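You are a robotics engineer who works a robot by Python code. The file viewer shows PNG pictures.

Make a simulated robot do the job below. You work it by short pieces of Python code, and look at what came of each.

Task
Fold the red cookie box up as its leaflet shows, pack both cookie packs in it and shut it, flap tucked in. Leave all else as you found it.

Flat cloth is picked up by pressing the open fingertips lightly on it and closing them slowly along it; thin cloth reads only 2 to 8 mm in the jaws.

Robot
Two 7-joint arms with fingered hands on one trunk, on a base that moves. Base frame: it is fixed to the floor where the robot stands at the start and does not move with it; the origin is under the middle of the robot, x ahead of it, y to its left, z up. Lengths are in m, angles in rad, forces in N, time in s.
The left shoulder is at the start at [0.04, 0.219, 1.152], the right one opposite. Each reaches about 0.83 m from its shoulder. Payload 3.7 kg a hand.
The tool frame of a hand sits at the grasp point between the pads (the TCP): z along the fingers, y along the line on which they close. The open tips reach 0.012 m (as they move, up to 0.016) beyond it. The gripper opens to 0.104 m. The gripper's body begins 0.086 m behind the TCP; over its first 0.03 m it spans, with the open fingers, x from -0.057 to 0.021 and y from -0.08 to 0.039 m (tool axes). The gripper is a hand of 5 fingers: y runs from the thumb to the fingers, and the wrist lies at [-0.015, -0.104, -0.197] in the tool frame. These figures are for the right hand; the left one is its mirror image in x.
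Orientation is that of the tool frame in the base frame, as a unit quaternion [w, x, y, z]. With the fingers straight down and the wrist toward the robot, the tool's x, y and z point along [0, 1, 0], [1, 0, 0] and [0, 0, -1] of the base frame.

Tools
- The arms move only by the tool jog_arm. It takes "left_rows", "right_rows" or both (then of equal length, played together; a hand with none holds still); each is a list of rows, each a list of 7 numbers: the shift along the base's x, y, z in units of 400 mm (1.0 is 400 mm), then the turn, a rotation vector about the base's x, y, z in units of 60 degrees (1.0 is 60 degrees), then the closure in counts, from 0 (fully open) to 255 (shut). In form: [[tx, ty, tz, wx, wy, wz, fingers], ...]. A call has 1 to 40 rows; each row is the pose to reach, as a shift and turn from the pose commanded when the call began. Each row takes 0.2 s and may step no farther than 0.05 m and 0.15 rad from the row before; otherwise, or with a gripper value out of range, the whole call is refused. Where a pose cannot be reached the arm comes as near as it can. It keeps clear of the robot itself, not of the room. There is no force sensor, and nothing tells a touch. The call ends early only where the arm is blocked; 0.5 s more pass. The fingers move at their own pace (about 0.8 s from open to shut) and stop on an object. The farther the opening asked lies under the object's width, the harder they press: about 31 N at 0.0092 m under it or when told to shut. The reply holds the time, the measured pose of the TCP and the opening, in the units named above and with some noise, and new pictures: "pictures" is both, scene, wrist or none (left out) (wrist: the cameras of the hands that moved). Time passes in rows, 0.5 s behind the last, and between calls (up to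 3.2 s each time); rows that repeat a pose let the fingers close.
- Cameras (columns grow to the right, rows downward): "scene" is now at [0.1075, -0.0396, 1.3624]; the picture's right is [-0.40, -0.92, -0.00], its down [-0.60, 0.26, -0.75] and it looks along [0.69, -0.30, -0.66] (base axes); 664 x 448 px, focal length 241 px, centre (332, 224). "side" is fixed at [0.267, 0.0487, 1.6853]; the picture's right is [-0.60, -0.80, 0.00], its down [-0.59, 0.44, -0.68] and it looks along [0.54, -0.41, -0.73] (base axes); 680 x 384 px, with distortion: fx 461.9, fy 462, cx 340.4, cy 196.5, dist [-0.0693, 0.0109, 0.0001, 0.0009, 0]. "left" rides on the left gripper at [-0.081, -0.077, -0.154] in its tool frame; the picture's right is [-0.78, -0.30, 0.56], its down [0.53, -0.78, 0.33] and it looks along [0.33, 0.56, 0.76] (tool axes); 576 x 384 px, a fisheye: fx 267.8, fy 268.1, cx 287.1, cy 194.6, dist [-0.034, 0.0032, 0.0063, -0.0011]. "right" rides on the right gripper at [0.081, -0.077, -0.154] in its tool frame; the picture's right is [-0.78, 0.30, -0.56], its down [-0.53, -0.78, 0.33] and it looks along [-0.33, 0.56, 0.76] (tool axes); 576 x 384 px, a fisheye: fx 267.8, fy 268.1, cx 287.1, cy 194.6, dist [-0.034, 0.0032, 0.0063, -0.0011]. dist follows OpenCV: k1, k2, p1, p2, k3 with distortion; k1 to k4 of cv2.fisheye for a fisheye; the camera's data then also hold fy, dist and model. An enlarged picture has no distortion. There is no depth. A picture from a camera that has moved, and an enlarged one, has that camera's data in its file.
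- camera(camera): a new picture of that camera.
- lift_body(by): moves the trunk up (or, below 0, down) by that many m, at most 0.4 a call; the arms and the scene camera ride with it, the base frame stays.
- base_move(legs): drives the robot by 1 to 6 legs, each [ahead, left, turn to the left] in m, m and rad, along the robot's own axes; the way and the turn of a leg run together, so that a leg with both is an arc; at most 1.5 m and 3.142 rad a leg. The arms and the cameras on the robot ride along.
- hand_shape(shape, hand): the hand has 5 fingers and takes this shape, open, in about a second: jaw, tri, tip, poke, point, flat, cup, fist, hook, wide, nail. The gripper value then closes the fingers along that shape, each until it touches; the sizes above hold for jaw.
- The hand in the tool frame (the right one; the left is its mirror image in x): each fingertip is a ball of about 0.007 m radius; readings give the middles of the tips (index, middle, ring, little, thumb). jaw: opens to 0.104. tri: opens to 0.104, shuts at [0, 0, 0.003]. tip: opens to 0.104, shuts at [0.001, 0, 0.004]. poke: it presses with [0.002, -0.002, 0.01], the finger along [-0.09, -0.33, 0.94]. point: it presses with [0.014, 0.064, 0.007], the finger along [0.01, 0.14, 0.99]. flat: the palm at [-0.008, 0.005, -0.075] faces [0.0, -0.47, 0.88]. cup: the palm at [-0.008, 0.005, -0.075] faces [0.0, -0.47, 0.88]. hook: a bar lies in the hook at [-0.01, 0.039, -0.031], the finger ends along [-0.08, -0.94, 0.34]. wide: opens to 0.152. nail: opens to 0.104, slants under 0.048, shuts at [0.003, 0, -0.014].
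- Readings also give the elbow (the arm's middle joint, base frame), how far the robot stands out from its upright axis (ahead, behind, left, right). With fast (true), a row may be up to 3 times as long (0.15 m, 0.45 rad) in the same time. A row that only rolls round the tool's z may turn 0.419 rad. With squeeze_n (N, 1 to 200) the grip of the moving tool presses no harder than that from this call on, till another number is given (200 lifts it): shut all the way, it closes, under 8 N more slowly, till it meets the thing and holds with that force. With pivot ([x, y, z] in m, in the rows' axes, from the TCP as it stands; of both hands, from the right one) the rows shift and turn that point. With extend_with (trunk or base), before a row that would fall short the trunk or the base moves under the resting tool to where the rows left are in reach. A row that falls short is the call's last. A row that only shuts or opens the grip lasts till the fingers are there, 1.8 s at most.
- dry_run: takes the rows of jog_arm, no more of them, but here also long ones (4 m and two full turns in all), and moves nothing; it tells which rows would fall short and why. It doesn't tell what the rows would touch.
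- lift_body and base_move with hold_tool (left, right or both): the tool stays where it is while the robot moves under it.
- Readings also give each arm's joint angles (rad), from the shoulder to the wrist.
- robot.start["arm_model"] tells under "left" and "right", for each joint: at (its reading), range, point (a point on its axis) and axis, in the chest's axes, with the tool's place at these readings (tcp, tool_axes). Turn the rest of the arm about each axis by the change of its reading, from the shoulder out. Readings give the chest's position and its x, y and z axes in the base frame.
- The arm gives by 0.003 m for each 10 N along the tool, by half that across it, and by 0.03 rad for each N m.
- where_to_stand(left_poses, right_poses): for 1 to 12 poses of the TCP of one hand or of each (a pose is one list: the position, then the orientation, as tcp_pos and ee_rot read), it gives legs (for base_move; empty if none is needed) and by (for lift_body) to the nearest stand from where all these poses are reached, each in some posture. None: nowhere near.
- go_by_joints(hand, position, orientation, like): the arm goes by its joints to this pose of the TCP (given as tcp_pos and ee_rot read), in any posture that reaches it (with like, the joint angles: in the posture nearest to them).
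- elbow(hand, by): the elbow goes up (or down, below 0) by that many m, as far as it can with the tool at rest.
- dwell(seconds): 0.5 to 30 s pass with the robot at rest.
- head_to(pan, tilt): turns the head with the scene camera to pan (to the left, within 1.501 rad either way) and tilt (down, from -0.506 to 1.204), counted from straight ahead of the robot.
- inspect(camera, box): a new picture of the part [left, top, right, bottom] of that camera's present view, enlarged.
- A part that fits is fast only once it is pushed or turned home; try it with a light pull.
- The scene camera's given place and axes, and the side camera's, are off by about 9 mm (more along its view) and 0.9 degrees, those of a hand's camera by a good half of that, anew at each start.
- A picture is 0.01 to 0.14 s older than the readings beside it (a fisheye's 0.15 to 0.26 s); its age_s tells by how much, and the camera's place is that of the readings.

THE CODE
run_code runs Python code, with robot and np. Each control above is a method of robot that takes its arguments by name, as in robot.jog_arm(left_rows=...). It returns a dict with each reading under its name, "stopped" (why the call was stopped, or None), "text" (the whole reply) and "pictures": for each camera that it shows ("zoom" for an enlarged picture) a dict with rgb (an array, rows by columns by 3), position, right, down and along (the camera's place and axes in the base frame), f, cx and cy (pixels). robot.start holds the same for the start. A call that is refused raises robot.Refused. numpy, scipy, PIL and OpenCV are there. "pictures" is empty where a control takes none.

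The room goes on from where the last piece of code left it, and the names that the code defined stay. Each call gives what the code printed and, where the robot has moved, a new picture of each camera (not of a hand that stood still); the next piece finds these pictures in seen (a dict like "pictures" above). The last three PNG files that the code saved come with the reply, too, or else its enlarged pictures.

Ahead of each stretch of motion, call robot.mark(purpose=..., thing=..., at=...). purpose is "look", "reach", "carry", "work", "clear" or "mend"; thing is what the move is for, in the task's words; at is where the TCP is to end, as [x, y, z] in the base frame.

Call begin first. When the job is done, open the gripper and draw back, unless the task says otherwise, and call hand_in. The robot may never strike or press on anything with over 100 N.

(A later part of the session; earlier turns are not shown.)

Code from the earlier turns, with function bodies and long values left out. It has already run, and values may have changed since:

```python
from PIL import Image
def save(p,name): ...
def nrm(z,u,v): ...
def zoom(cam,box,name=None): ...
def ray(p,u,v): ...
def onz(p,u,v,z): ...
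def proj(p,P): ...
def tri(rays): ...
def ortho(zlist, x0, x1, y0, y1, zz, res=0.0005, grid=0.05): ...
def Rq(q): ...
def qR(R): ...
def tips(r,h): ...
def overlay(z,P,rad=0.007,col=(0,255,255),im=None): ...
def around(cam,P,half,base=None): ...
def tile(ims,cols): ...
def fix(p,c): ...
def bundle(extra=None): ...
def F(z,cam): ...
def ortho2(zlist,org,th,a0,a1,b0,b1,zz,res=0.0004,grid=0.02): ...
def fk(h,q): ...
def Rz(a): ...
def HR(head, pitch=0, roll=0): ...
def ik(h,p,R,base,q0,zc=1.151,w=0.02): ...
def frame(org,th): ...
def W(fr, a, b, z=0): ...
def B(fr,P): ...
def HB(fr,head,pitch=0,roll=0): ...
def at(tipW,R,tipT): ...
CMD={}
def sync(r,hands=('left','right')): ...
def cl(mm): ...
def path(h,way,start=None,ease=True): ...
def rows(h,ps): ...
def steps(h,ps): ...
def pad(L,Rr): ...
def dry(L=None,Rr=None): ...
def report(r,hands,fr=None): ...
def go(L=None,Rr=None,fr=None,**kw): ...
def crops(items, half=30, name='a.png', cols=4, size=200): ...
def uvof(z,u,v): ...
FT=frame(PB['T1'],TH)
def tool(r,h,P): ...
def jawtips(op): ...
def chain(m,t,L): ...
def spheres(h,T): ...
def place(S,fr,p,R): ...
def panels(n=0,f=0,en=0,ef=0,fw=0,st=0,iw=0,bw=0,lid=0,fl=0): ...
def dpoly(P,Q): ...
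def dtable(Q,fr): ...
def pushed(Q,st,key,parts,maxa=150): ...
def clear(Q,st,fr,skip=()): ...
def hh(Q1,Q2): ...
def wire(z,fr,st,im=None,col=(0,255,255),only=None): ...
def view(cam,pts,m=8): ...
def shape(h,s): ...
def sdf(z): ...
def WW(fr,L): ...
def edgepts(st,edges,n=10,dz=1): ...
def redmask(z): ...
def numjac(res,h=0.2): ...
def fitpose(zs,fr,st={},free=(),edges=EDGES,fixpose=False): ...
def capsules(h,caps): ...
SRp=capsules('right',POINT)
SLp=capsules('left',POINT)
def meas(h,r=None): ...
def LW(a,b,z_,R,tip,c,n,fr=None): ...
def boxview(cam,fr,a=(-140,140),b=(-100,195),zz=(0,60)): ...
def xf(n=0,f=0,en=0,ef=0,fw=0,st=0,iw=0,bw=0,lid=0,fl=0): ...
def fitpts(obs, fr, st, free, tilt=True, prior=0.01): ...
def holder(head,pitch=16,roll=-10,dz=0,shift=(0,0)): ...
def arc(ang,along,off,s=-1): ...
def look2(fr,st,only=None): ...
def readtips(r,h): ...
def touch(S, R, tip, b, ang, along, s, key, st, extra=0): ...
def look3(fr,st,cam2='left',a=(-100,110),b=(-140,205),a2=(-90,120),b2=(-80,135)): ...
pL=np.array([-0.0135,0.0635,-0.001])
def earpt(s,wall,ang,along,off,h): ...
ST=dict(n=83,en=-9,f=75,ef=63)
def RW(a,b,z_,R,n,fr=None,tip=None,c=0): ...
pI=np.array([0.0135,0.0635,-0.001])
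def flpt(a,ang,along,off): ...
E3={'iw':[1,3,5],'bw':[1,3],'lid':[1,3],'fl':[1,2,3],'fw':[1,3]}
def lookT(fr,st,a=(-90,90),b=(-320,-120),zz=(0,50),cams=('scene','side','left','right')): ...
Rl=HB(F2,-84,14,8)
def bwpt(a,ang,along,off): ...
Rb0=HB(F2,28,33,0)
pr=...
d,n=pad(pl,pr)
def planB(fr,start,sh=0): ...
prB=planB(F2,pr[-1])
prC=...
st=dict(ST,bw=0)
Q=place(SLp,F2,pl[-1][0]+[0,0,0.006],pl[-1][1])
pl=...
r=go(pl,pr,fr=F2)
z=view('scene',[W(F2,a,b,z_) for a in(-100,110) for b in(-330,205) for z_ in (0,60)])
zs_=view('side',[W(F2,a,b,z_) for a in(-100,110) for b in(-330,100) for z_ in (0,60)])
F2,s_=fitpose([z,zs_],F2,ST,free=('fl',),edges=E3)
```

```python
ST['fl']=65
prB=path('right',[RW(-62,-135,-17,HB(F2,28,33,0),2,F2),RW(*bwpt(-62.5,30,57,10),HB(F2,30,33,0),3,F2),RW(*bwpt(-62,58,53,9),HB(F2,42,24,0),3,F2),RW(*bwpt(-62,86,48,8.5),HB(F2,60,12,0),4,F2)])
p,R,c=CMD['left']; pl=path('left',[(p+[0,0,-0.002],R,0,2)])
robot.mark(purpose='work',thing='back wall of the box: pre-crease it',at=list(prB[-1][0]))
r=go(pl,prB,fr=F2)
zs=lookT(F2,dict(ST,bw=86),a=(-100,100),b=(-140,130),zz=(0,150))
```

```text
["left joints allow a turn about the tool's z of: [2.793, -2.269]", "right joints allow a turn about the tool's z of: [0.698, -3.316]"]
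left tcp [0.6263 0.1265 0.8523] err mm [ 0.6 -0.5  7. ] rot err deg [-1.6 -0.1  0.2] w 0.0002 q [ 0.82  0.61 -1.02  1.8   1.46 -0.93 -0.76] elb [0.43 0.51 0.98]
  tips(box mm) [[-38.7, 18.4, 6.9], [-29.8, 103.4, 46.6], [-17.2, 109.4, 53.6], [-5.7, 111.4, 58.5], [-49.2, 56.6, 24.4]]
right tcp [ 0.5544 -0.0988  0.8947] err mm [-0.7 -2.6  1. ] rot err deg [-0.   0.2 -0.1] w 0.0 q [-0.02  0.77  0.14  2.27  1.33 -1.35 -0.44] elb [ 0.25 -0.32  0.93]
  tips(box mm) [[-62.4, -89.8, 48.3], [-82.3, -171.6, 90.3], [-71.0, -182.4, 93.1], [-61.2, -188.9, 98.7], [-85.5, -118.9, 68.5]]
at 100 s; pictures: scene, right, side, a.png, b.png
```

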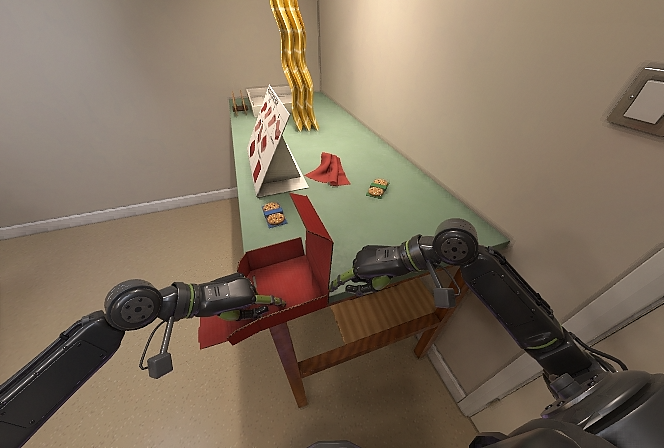

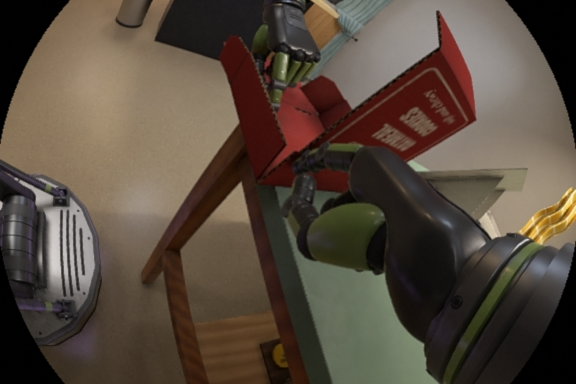

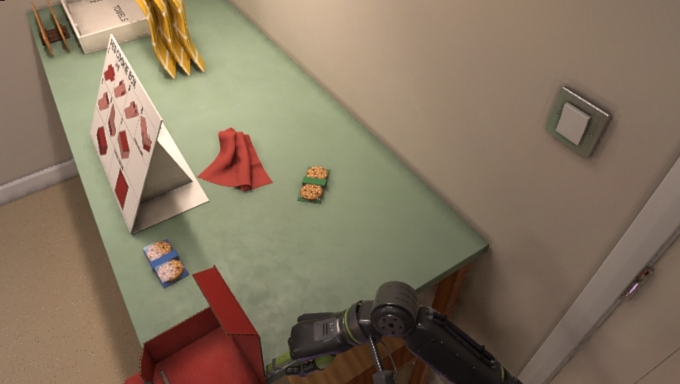

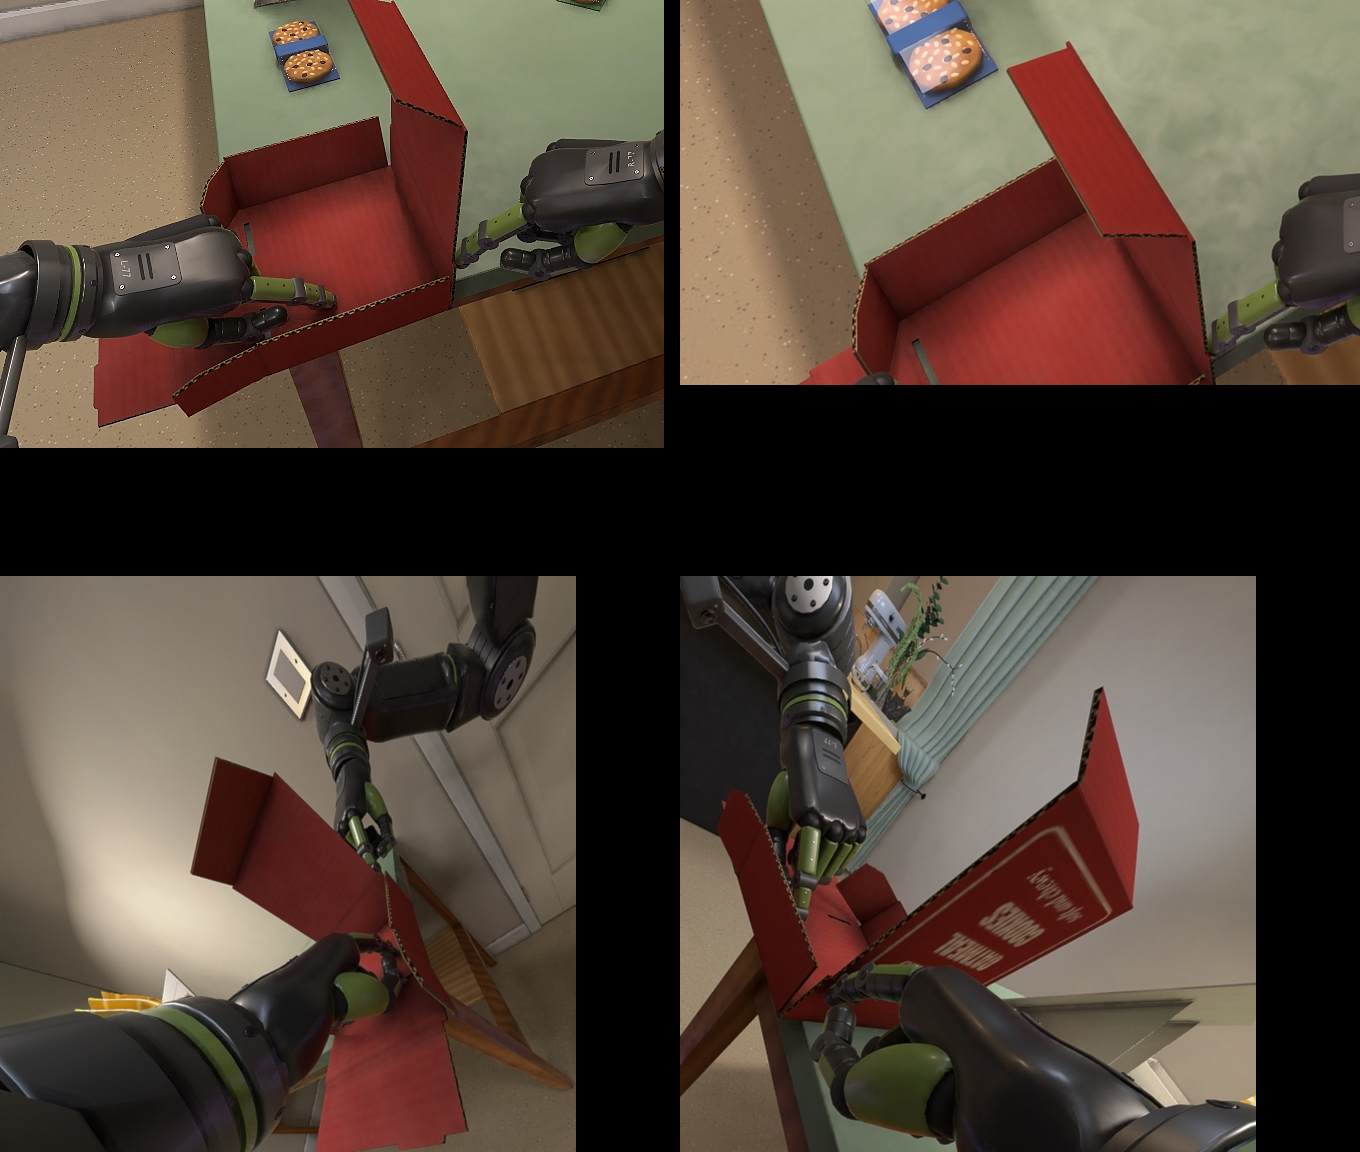

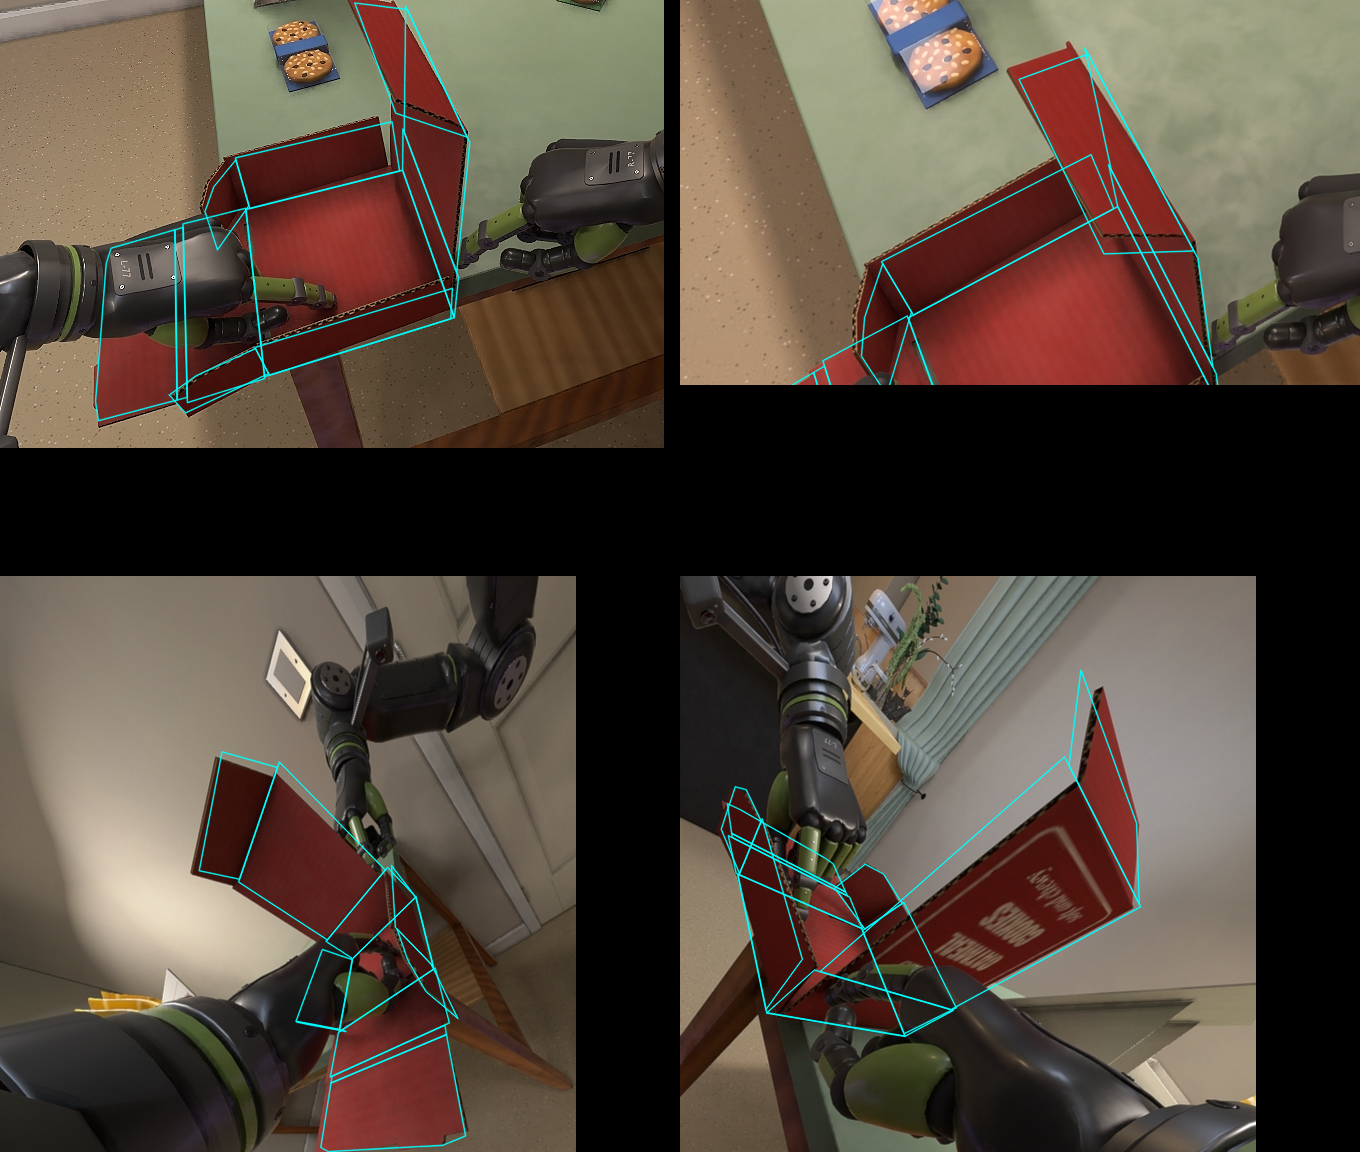

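```python
z=zs['scene'];z2=zs['side'];z3=zs['left'];z4=zs['right']
f_,s_=fitpts([(z,(378,118),'f',(137,-72,1)),(z,(225,158),'f',(137,70,1)),(z,(98,426),'iw',(-76,188.5,2)),(z,(450,278),'n',(-137,-72,1)),(z,(466,131),'lid',(-77,-269,1)),(z,(396,100),'fl',(-60.5,-316,1)),(z,(189,417),'en',(-85,130,0)),(z,(391,166),'base',(81,-73.5,2)),
 (z2,(1071-680,42),'lid',(77,-269,1)),(z2,(1008-680,67),'fl',(60.5,-316,1)),(z2,(1103-680,236),'fl',(-60.5,-316,1)),(z2,(865-680,263),'f',(137,70,1)),
 (z4,(1102-680,688-576),'fl',(-60.5,-316,1)),(z4,(1133-680,908-576),'lid',(77,-269,0)),(z4,(781-680,1013-576),'base',(-82,-75,0))],F2,dict(ST,bw=86,lid=0),['fl','f','n','bw','lid'],tilt=False)
F2=f_
print(B(F2,tips(r,'right'))[0],B(F2,tips(r,'left'))[0])
print('table edge in box frame',B(F2,W(FT,0,0)),B(F2,W(FT,150,0)),B(F2,W(FT,0,-150)))
```

```text
shift [ 5.4  3.7 -0. ] rot [-0.   0.   3.1] yaw -1.9 table frame [ 56.5 -87.6] {'fl': 64.6, 'f': 72.4, 'n': 81.7, 'bw': 97.9, 'lid': -17.5} res [2.3 0.7 0.1 0.1 0.9 1.1 1.5 1.3 1.5 0.7 0.8 1.  2.3 0.5 3.9]
[-72.7501 -89.6108  48.3081] [-43.2402  17.0607   6.9038]
table edge in box frame [-52.6639  89.9009   0.    ] [97.1994 83.4992  0.    ] [-59.0656 -59.9625   0.    ]
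at 100 s; pictures: none, as the robot has not moved
```

```python
ST.update(f=73.5,n=82.5,bw=84,lid=2)
dS=np.r_[Rz(F2['th'])[:2,:2]@[0.026,0],0]
p,R,c=CMD['left']; pl=path('left',[(p+dS+[0,0,0.001],R,0,4)])
q,Rq_,_=CMD['right']; tq=q+Rq_@pI; R2=HB(F2,70,6,12); pr=path('right',[(at(tq+dS*1.1,R2,pI),R2,0,4)])
robot.mark(purpose='carry',thing='red cookie box: slide it further onto the table',at=list(pl[-1][0]))
r=go(pl,pr); F2=frame(F2['o']+dS[:2],F2['th'])
zs=lookT(F2,ST,a=(-100,100),b=(-140,130),zz=(0,100))
```

```text
["left joints allow a turn about the tool's z of: [2.618, -2.443]", "right joints allow a turn about the tool's z of: [3.142, -2.618]"]
left tcp [0.649  0.1241 0.8543] err mm [-2.7 -2.1  8. ] rot err deg [-1.8  0.2 -0.5] w 0.0002 q [ 0.85  0.56 -1.01  1.7   1.51 -0.96 -0.83] elb [0.45 0.5  0.98]
right tcp [ 0.5955 -0.1018  0.9007] err mm [ 0.1 -0.3  3.1] rot err deg [-0.  -0.2  0. ] w 0.0959 q [ 0.42  0.77 -0.16  1.86  1.56 -1.6  -0.57] elb [ 0.34 -0.31  0.95]
at 102 s; pictures: scene, right, left, side, a.png, b.png
```

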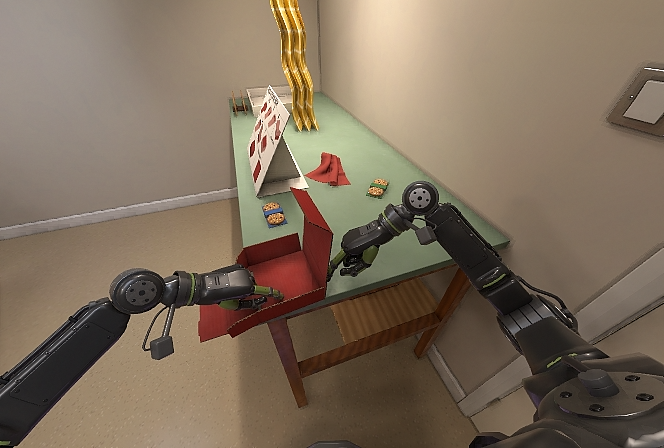

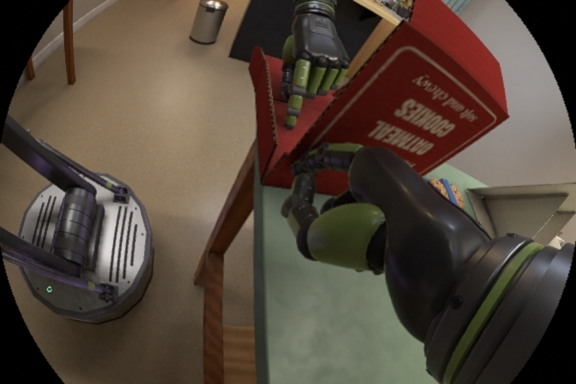

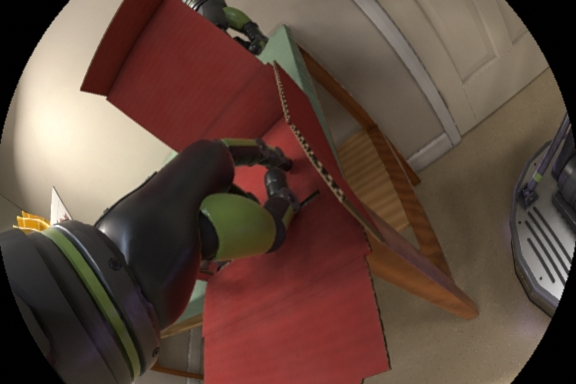

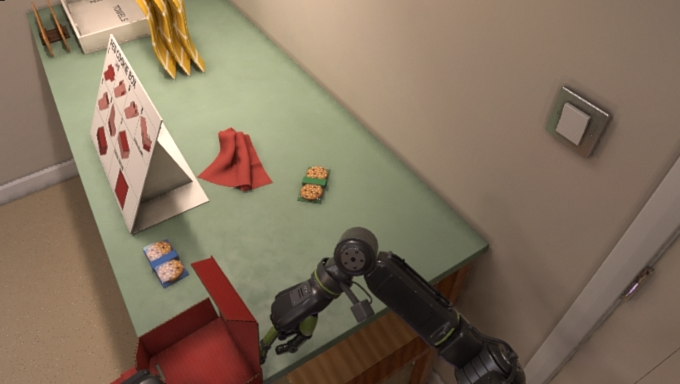

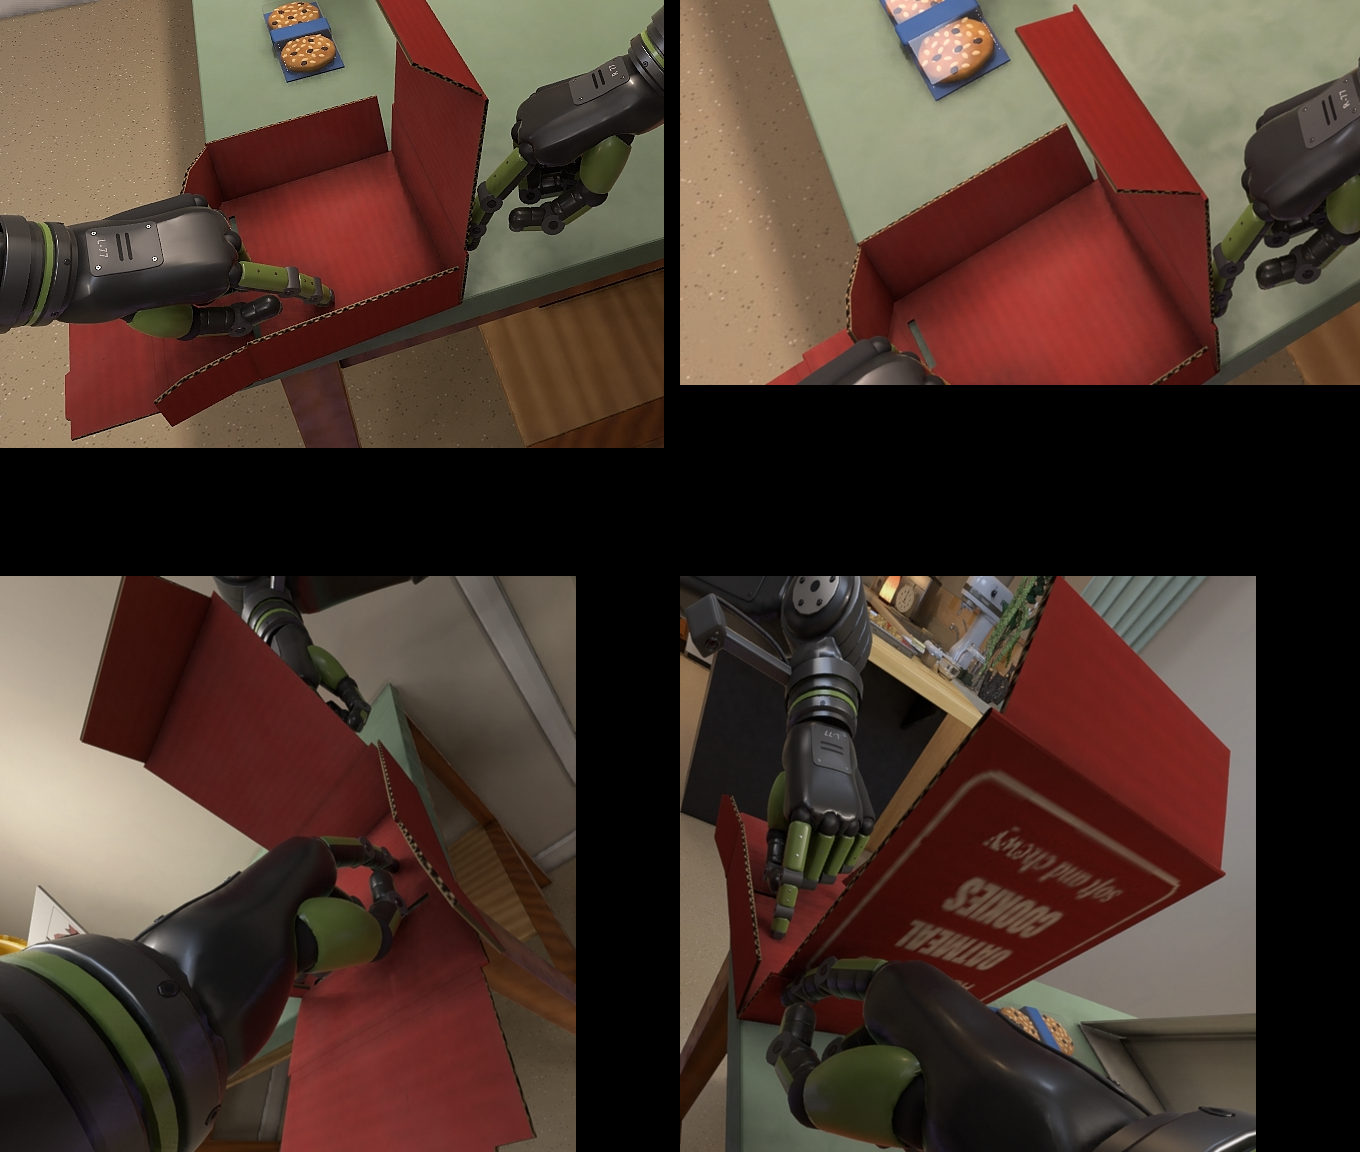

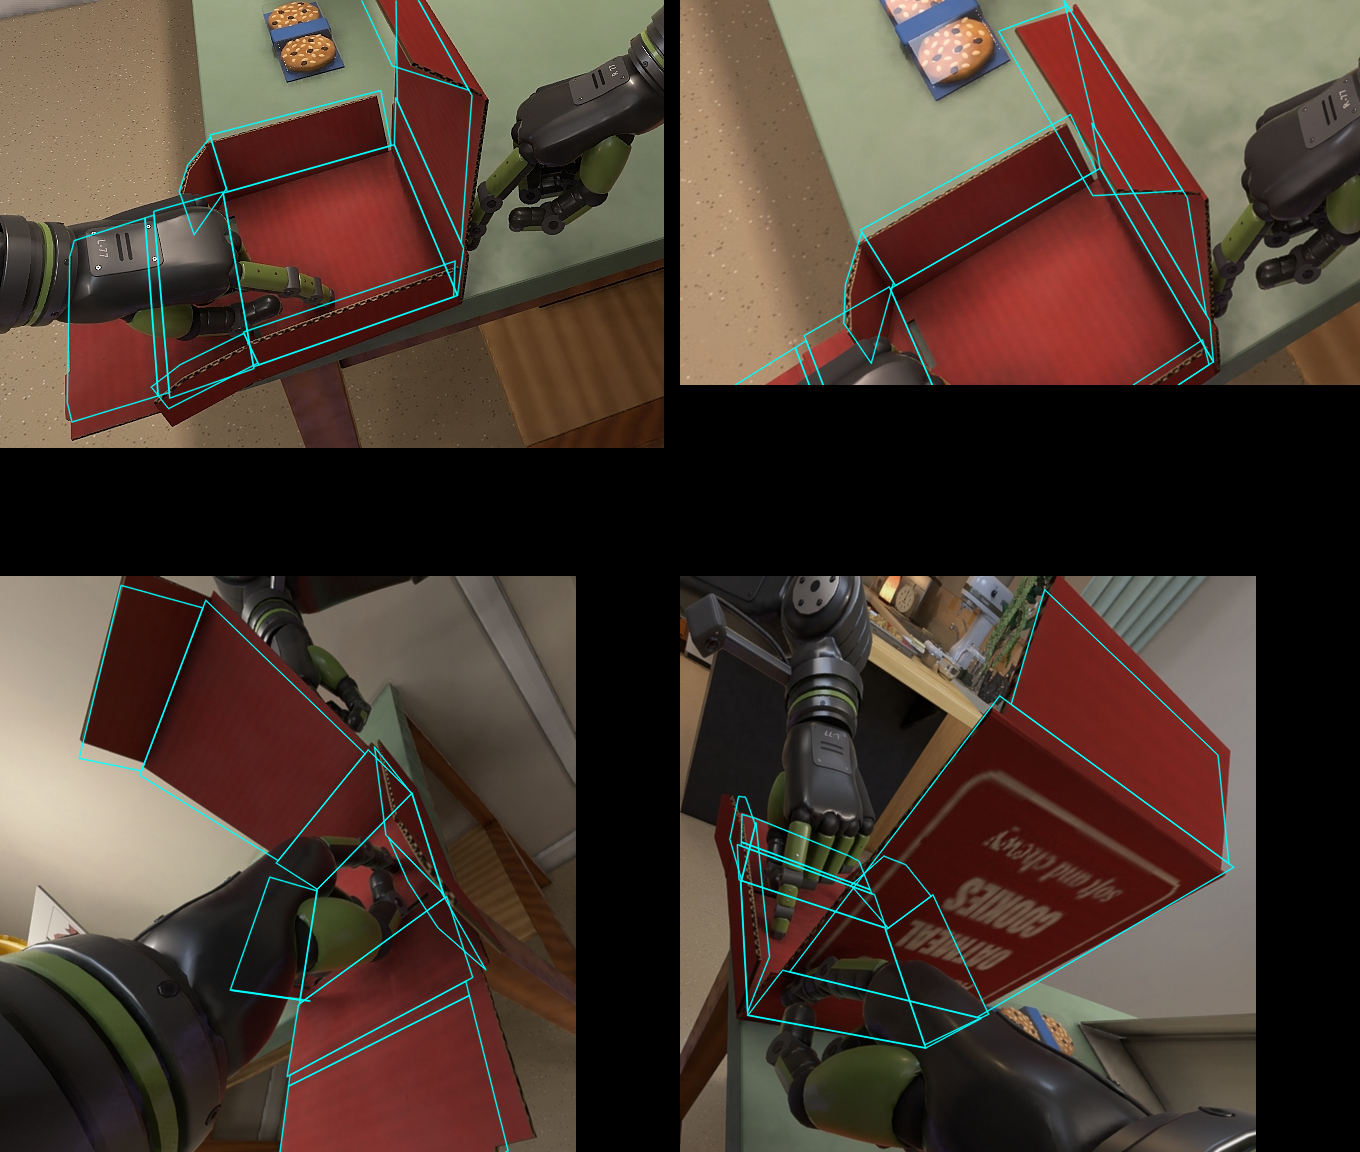

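```python
z=zs['scene'];z2=zs['side'];z3=zs['left'];z4=zs['right']
f_,s_=fitpts([(z,(376,97),'f',(137,-72,1)),(z,(207,144),'f',(137,70,1)),(z,(72,439),'iw',(-76,188.5,2)),(z,(458,268),'n',(-137,-72,1)),(z,(487,98),'lid',(-77,-269,1)),(z,(412,64),'fl',(-60.5,-316,1)),(z,(172,426),'en',(-85,130,0)),(z,(391,152),'base',(81,-73.5,2)),
 (z2,(1076-680,6),'lid',(77,-269,1)),(z2,(1017-680,29),'fl',(60.5,-316,1)),(z2,(1116-680,191),'fl',(-60.5,-316,1)),(z2,(861-680,245),'f',(137,70,1)),(z2,(1066-680,125),'f',(137,-72,1)),(z2,(1206-680,348),'n',(-137,-72,1)),(z2,(912-680,320),'base',(63,66.6,2)),
 (z4,(1224-680,873-576),'lid',(77,-269,0)),(z4,(739-680,1017-576),'base',(-82,-75,0))],F2,dict(ST,lid=0),['fl','f','n','bw'],tilt=False)
F2=f_; ST.update(s_)
print(B(F2,tips(r,'right'))[0],B(F2,tips(r,'left'))[0])
print('table edge in box frame',B(F2,W(FT,0,0)),B(F2,W(FT,150,0)),B(F2,W(FT,0,-150)))
aP=B(F2,tips(r,'right'))[0][0]
prC=path('right',[RW(*bwpt(aP,102,48,8.5),HB(F2,74,2,12),2,F2),RW(*bwpt(aP+1,126,48,8.5),HB(F2,76,-2,12),3,F2)])
prD=path('right',[RW(*bwpt(aP+1,160,48,8.5),HB(F2,78,-8,12),4,F2)],start=prC[-1])
st=dict(ST); Q=place(SLp,F2,*meas('left'))
for i,(q,Rq_,_) in enumerate(prC+prD):
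    QH=place(SRp,F2,q,Rq_); print(np.round(B(F2,q+Rq_@pI)),round(pushed(QH,st,'bw',['bw','lid'],179)),clear(QH,st,F2),hh(Q,QH),'L',{k:v for k,v in clear(Q,st,F2).items() if k in('lid','fl','bw')})
dry(Rr=prC+prD);
```

```text
shift [-8.9  1.5 -0. ] rot [0.  0.  1.4] yaw -0.6 table frame [ 73.5 -85.4] {'fl': 60.8, 'f': 72.4, 'n': 83.6, 'bw': 83.2} res [1.8 0.8 0.8 0.6 1.2 0.7 0.6 1.  1.2 1.3 0.2 1.  1.8 1.2 0.6 2.4 2.6]
[-63.3484 -86.4583  50.8354] [-40.1999  16.9646   9.2481]
table edge in box frame [-67.6805  90.0519   0.    ] [81.9889 80.0975  0.    ] [-77.6348 -59.6175   0.    ]
[-63. -82.  49.] 91 {'bw': (0, 0), 'lid': (2, 0)} (94, 0, 0) L {}
[-63. -73.  50.] 101 {'bw': (0, 0), 'lid': (2, 0)} (86, 0, 0) L {}
[-63. -65.  48.] 111 {'bw': (0, 0), 'lid': (4, 0)} (78, 0, 0) L {}
[-63. -57.  46.] 121 {'bw': (0, 0), 'lid': (4, 0)} (70, 0, 0) L {}
[-62. -54.  45.] 125 {'bw': (0, 0), 'lid': (4, 0)} (66, 0, 0) L {}
[-62. -50.  42.] 131 {'bw': (1, 0), 'lid': (5, 0)} (62, 0, 0) L {}
[-62. -43.  35.] 143 {'n': (11, 4), 'bw': (1, 0), 'lid': (5, 0)} (54, 0, 0) L {'lid': (9, 5), 'fl': (-16, 5)}
[-62. -36.  28.] 154 {'n': (9, 4), 'bw': (0, 0), 'lid': (4, 0)} (46, 0, 0) L {'lid': (-17, 5), 'fl': (-17, 5)}
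[-62. -33.  25.] 159 {'n': (8, 4), 'bw': (0, 0), 'lid': (4, 0)} (43, 0, 0) L {'lid': (-10, 2), 'fl': (-14, 4)}
right rows 9 max step [0.009 0.073]
every row is in reach
right fingertips at the last pose, as now bent (base frame): [[0.608, 0.015, 0.885], [0.63, -0.053, 0.946], [0.645, -0.059, 0.947], [0.657, -0.061, 0.949], [0.603, -0.013, 0.916]]
at 102 s; pictures: scene, side
```

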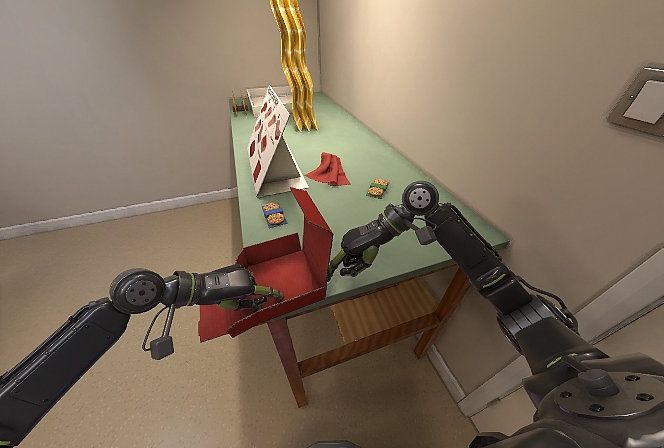

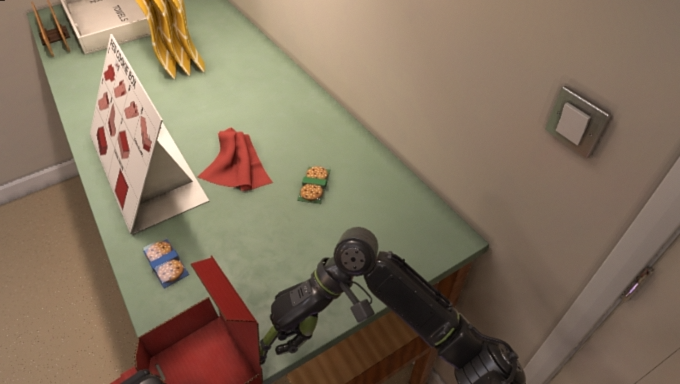

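```python
robot.mark(purpose='work',thing='back wall of the box: pre-crease it past upright',at=list(prC[-1][0]))
r=go(Rr=prC,fr=F2); report(r,['left'],F2); print(r['right_fingertips'][0])
zs=lookT(F2,dict(ST,bw=124),a=(-100,100),b=(-100,130),zz=(0,150))
```

```text
["right joints allow a turn about the tool's z of: [3.316, -2.618]"]
right tcp [ 0.6062 -0.0731  0.9039] err mm [ 0.2 -2.6  1.1] rot err deg [ 0.3 -0.1  0.1] w 0.0959 q [ 0.65  0.68 -0.37  1.78  1.49 -1.74 -0.55] elb [ 0.4  -0.29  0.96]
  tips(box mm) [[-63.6, -60.2, 43.1], [-44.4, -131.9, 99.1], [-30.0, -138.5, 99.5], [-17.5, -140.9, 102.6], [-69.4, -87.0, 74.2]]
left tcp [0.6493 0.1244 0.8538] err mm [-2.4 -1.8  7.5] rot err deg [-1.4 -0.1 -0.6] w 0.0963 q [ 0.85  0.56 -1.01  1.7   1.51 -0.96 -0.84] elb [0.45 0.5  0.98]
  tips(box mm) [[-36.9, 15.7, 8.9], [-21.2, 99.1, 48.1], [-8.1, 103.8, 55.2], [3.6, 104.8, 60.0], [-44.7, 54.2, 25.8]]
[0.0132, 0.0595, 0.0023]
at 103 s; pictures: scene, right, left, side, a.png, b.png
```

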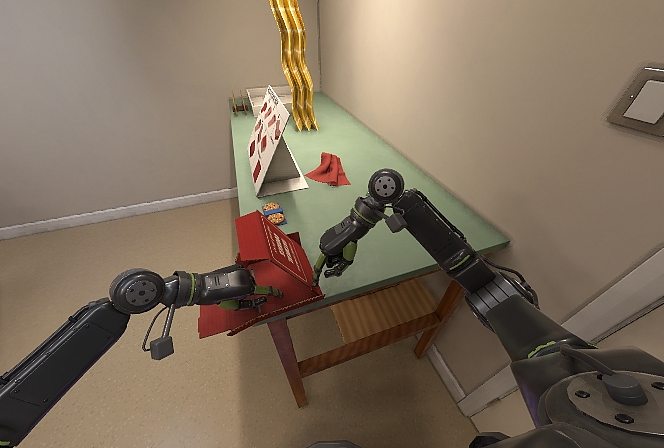

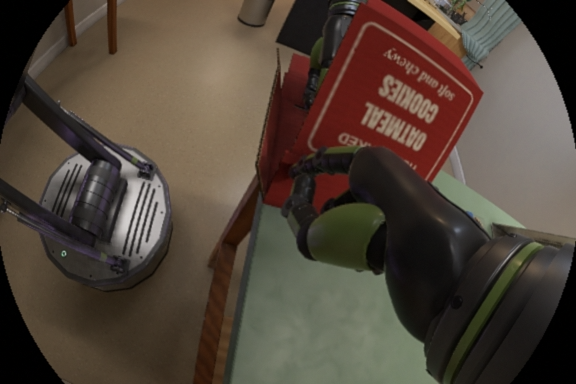

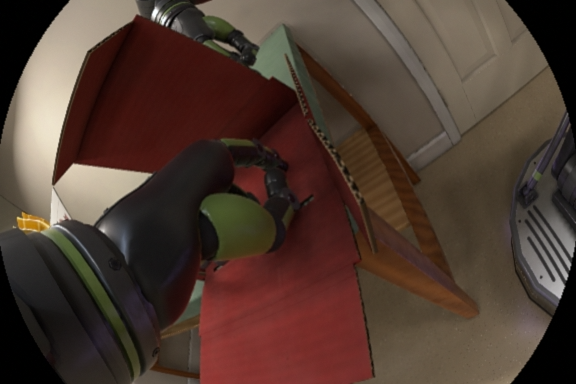

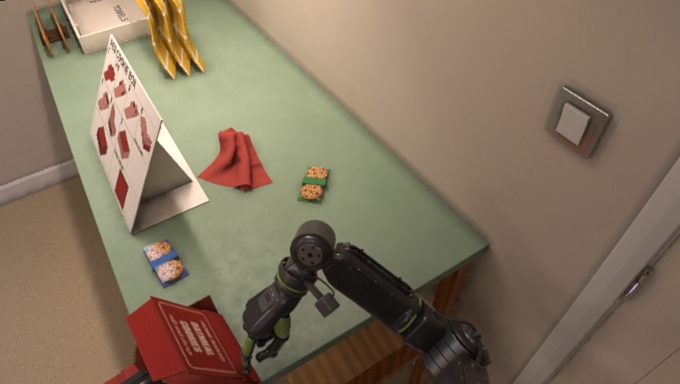

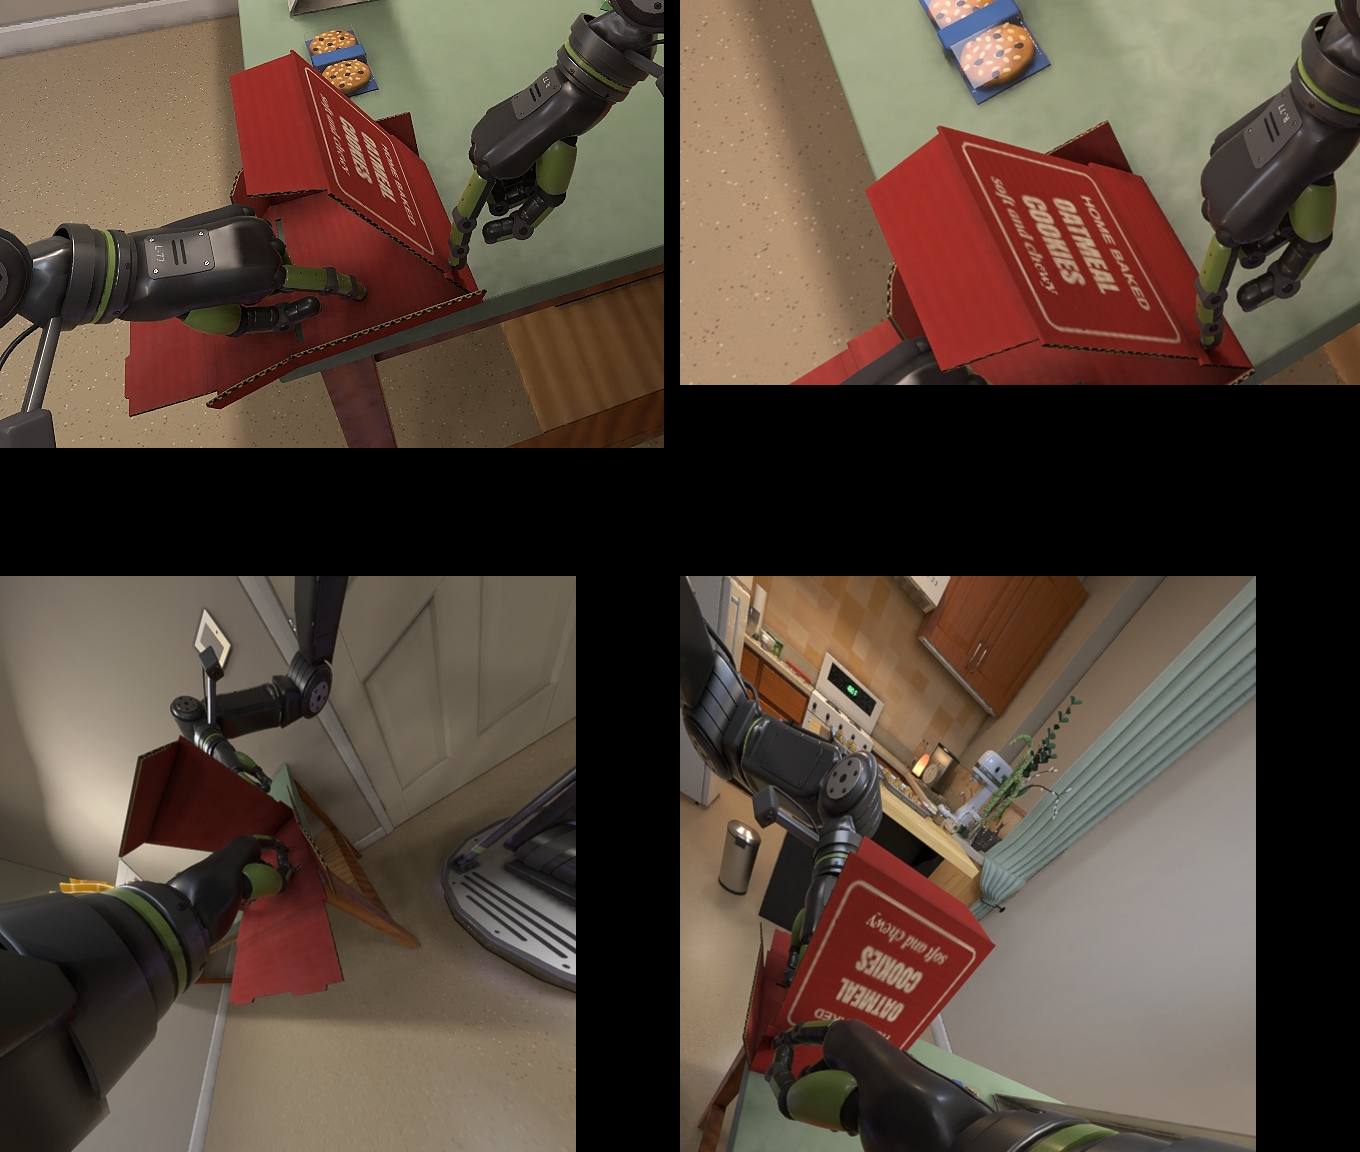

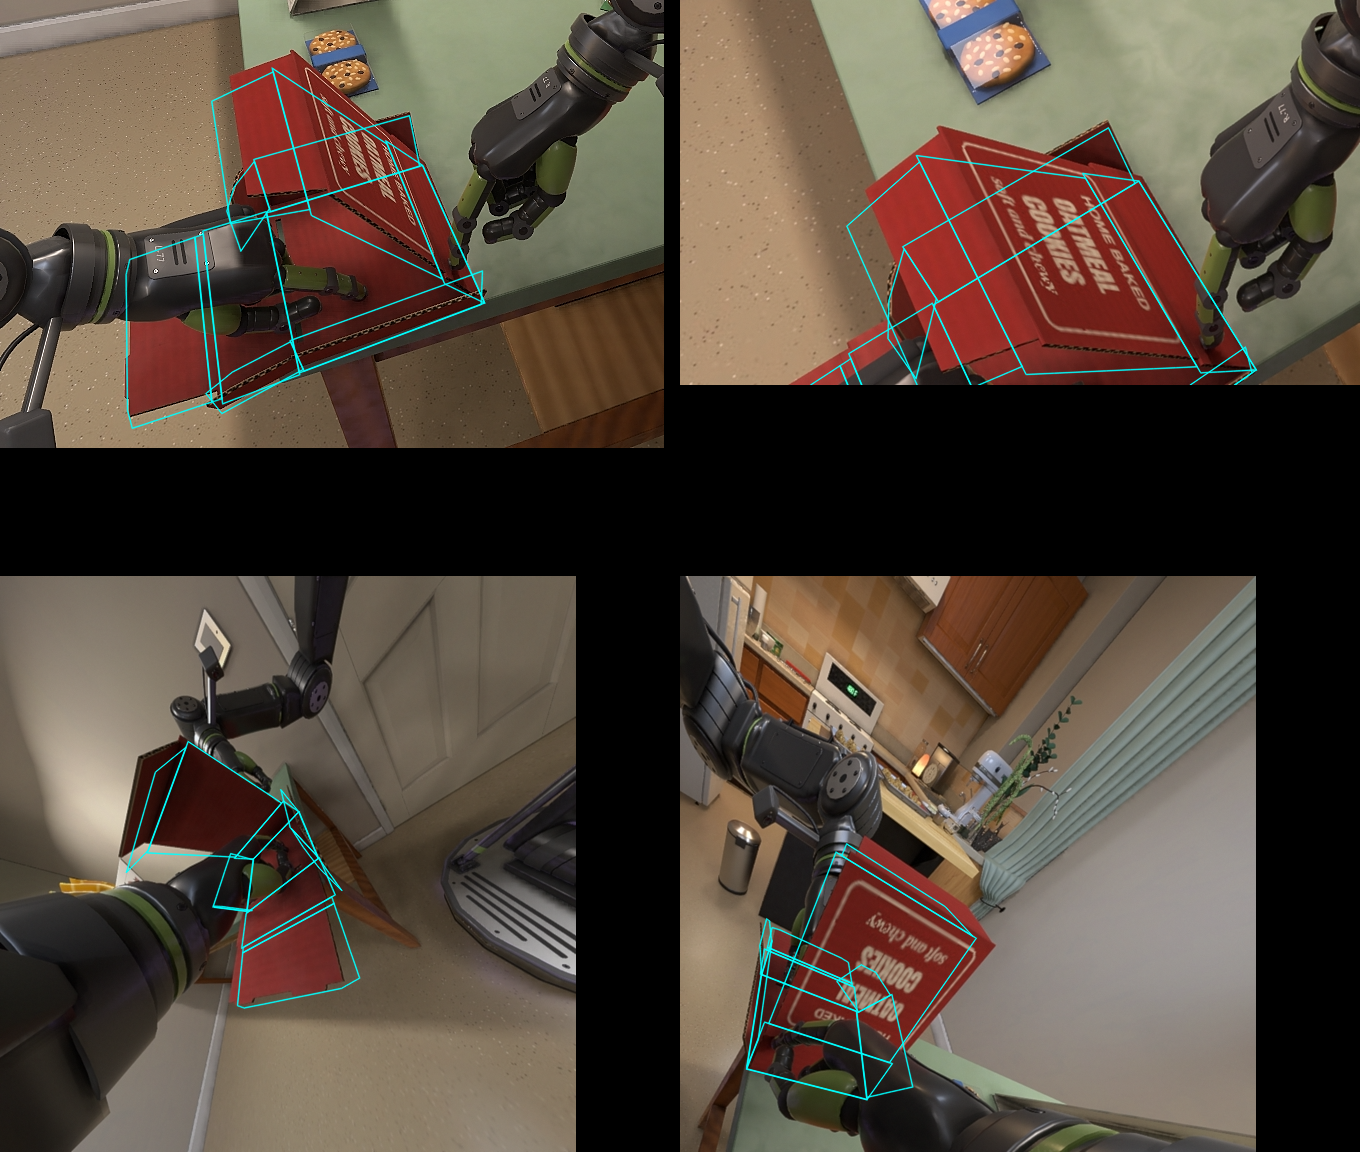

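```python
prD=path('right',[RW(*bwpt(aP+1,147,49,7.5),HB(F2,77,-6,12),3,F2)])
robot.mark(purpose='work',thing='back wall of the box: pre-crease it past upright',at=list(prD[-1][0]))
r=go(Rr=prD,fr=F2); report(r,['left'],F2); print(r['right_fingertips'][0])
zs=lookT(F2,dict(ST,bw=140,n=55,f=55),a=(-120,120),b=(-100,130),zz=(0,110))
```

```text
["right joints allow a turn about the tool's z of: [3.316, -2.443]"]
right tcp [ 0.6108 -0.0607  0.9055] err mm [ 2.5 -5.8  9.2] rot err deg [ 1.5 -0.6 -0.3] w 0.0959 q [ 0.73  0.67 -0.48  1.76  1.48 -1.74 -0.52] elb [ 0.42 -0.29  0.97]
  tips(box mm) [[-62.3, -53.9, 42.0], [-39.3, -116.3, 101.0], [-24.7, -122.6, 101.5], [-12.2, -124.5, 104.7], [-65.6, -73.3, 74.2]]
left tcp [0.6502 0.1261 0.8533] err mm [-1.5 -0.1  7. ] rot err deg [-1.5 -0.3 -0.4] w 0.0963 q [ 0.85  0.57 -1.    1.7   1.51 -0.96 -0.83] elb [0.45 0.5  0.98]
  tips(box mm) [[-35.8, 19.8, 8.7], [-20.6, 100.9, 47.6], [-7.5, 105.7, 54.7], [4.2, 106.7, 59.6], [-43.9, 56.0, 25.3]]
[0.0134, 0.0532, 0.0027]
at 104 s; pictures: scene, right, side, a.png, b.png
```

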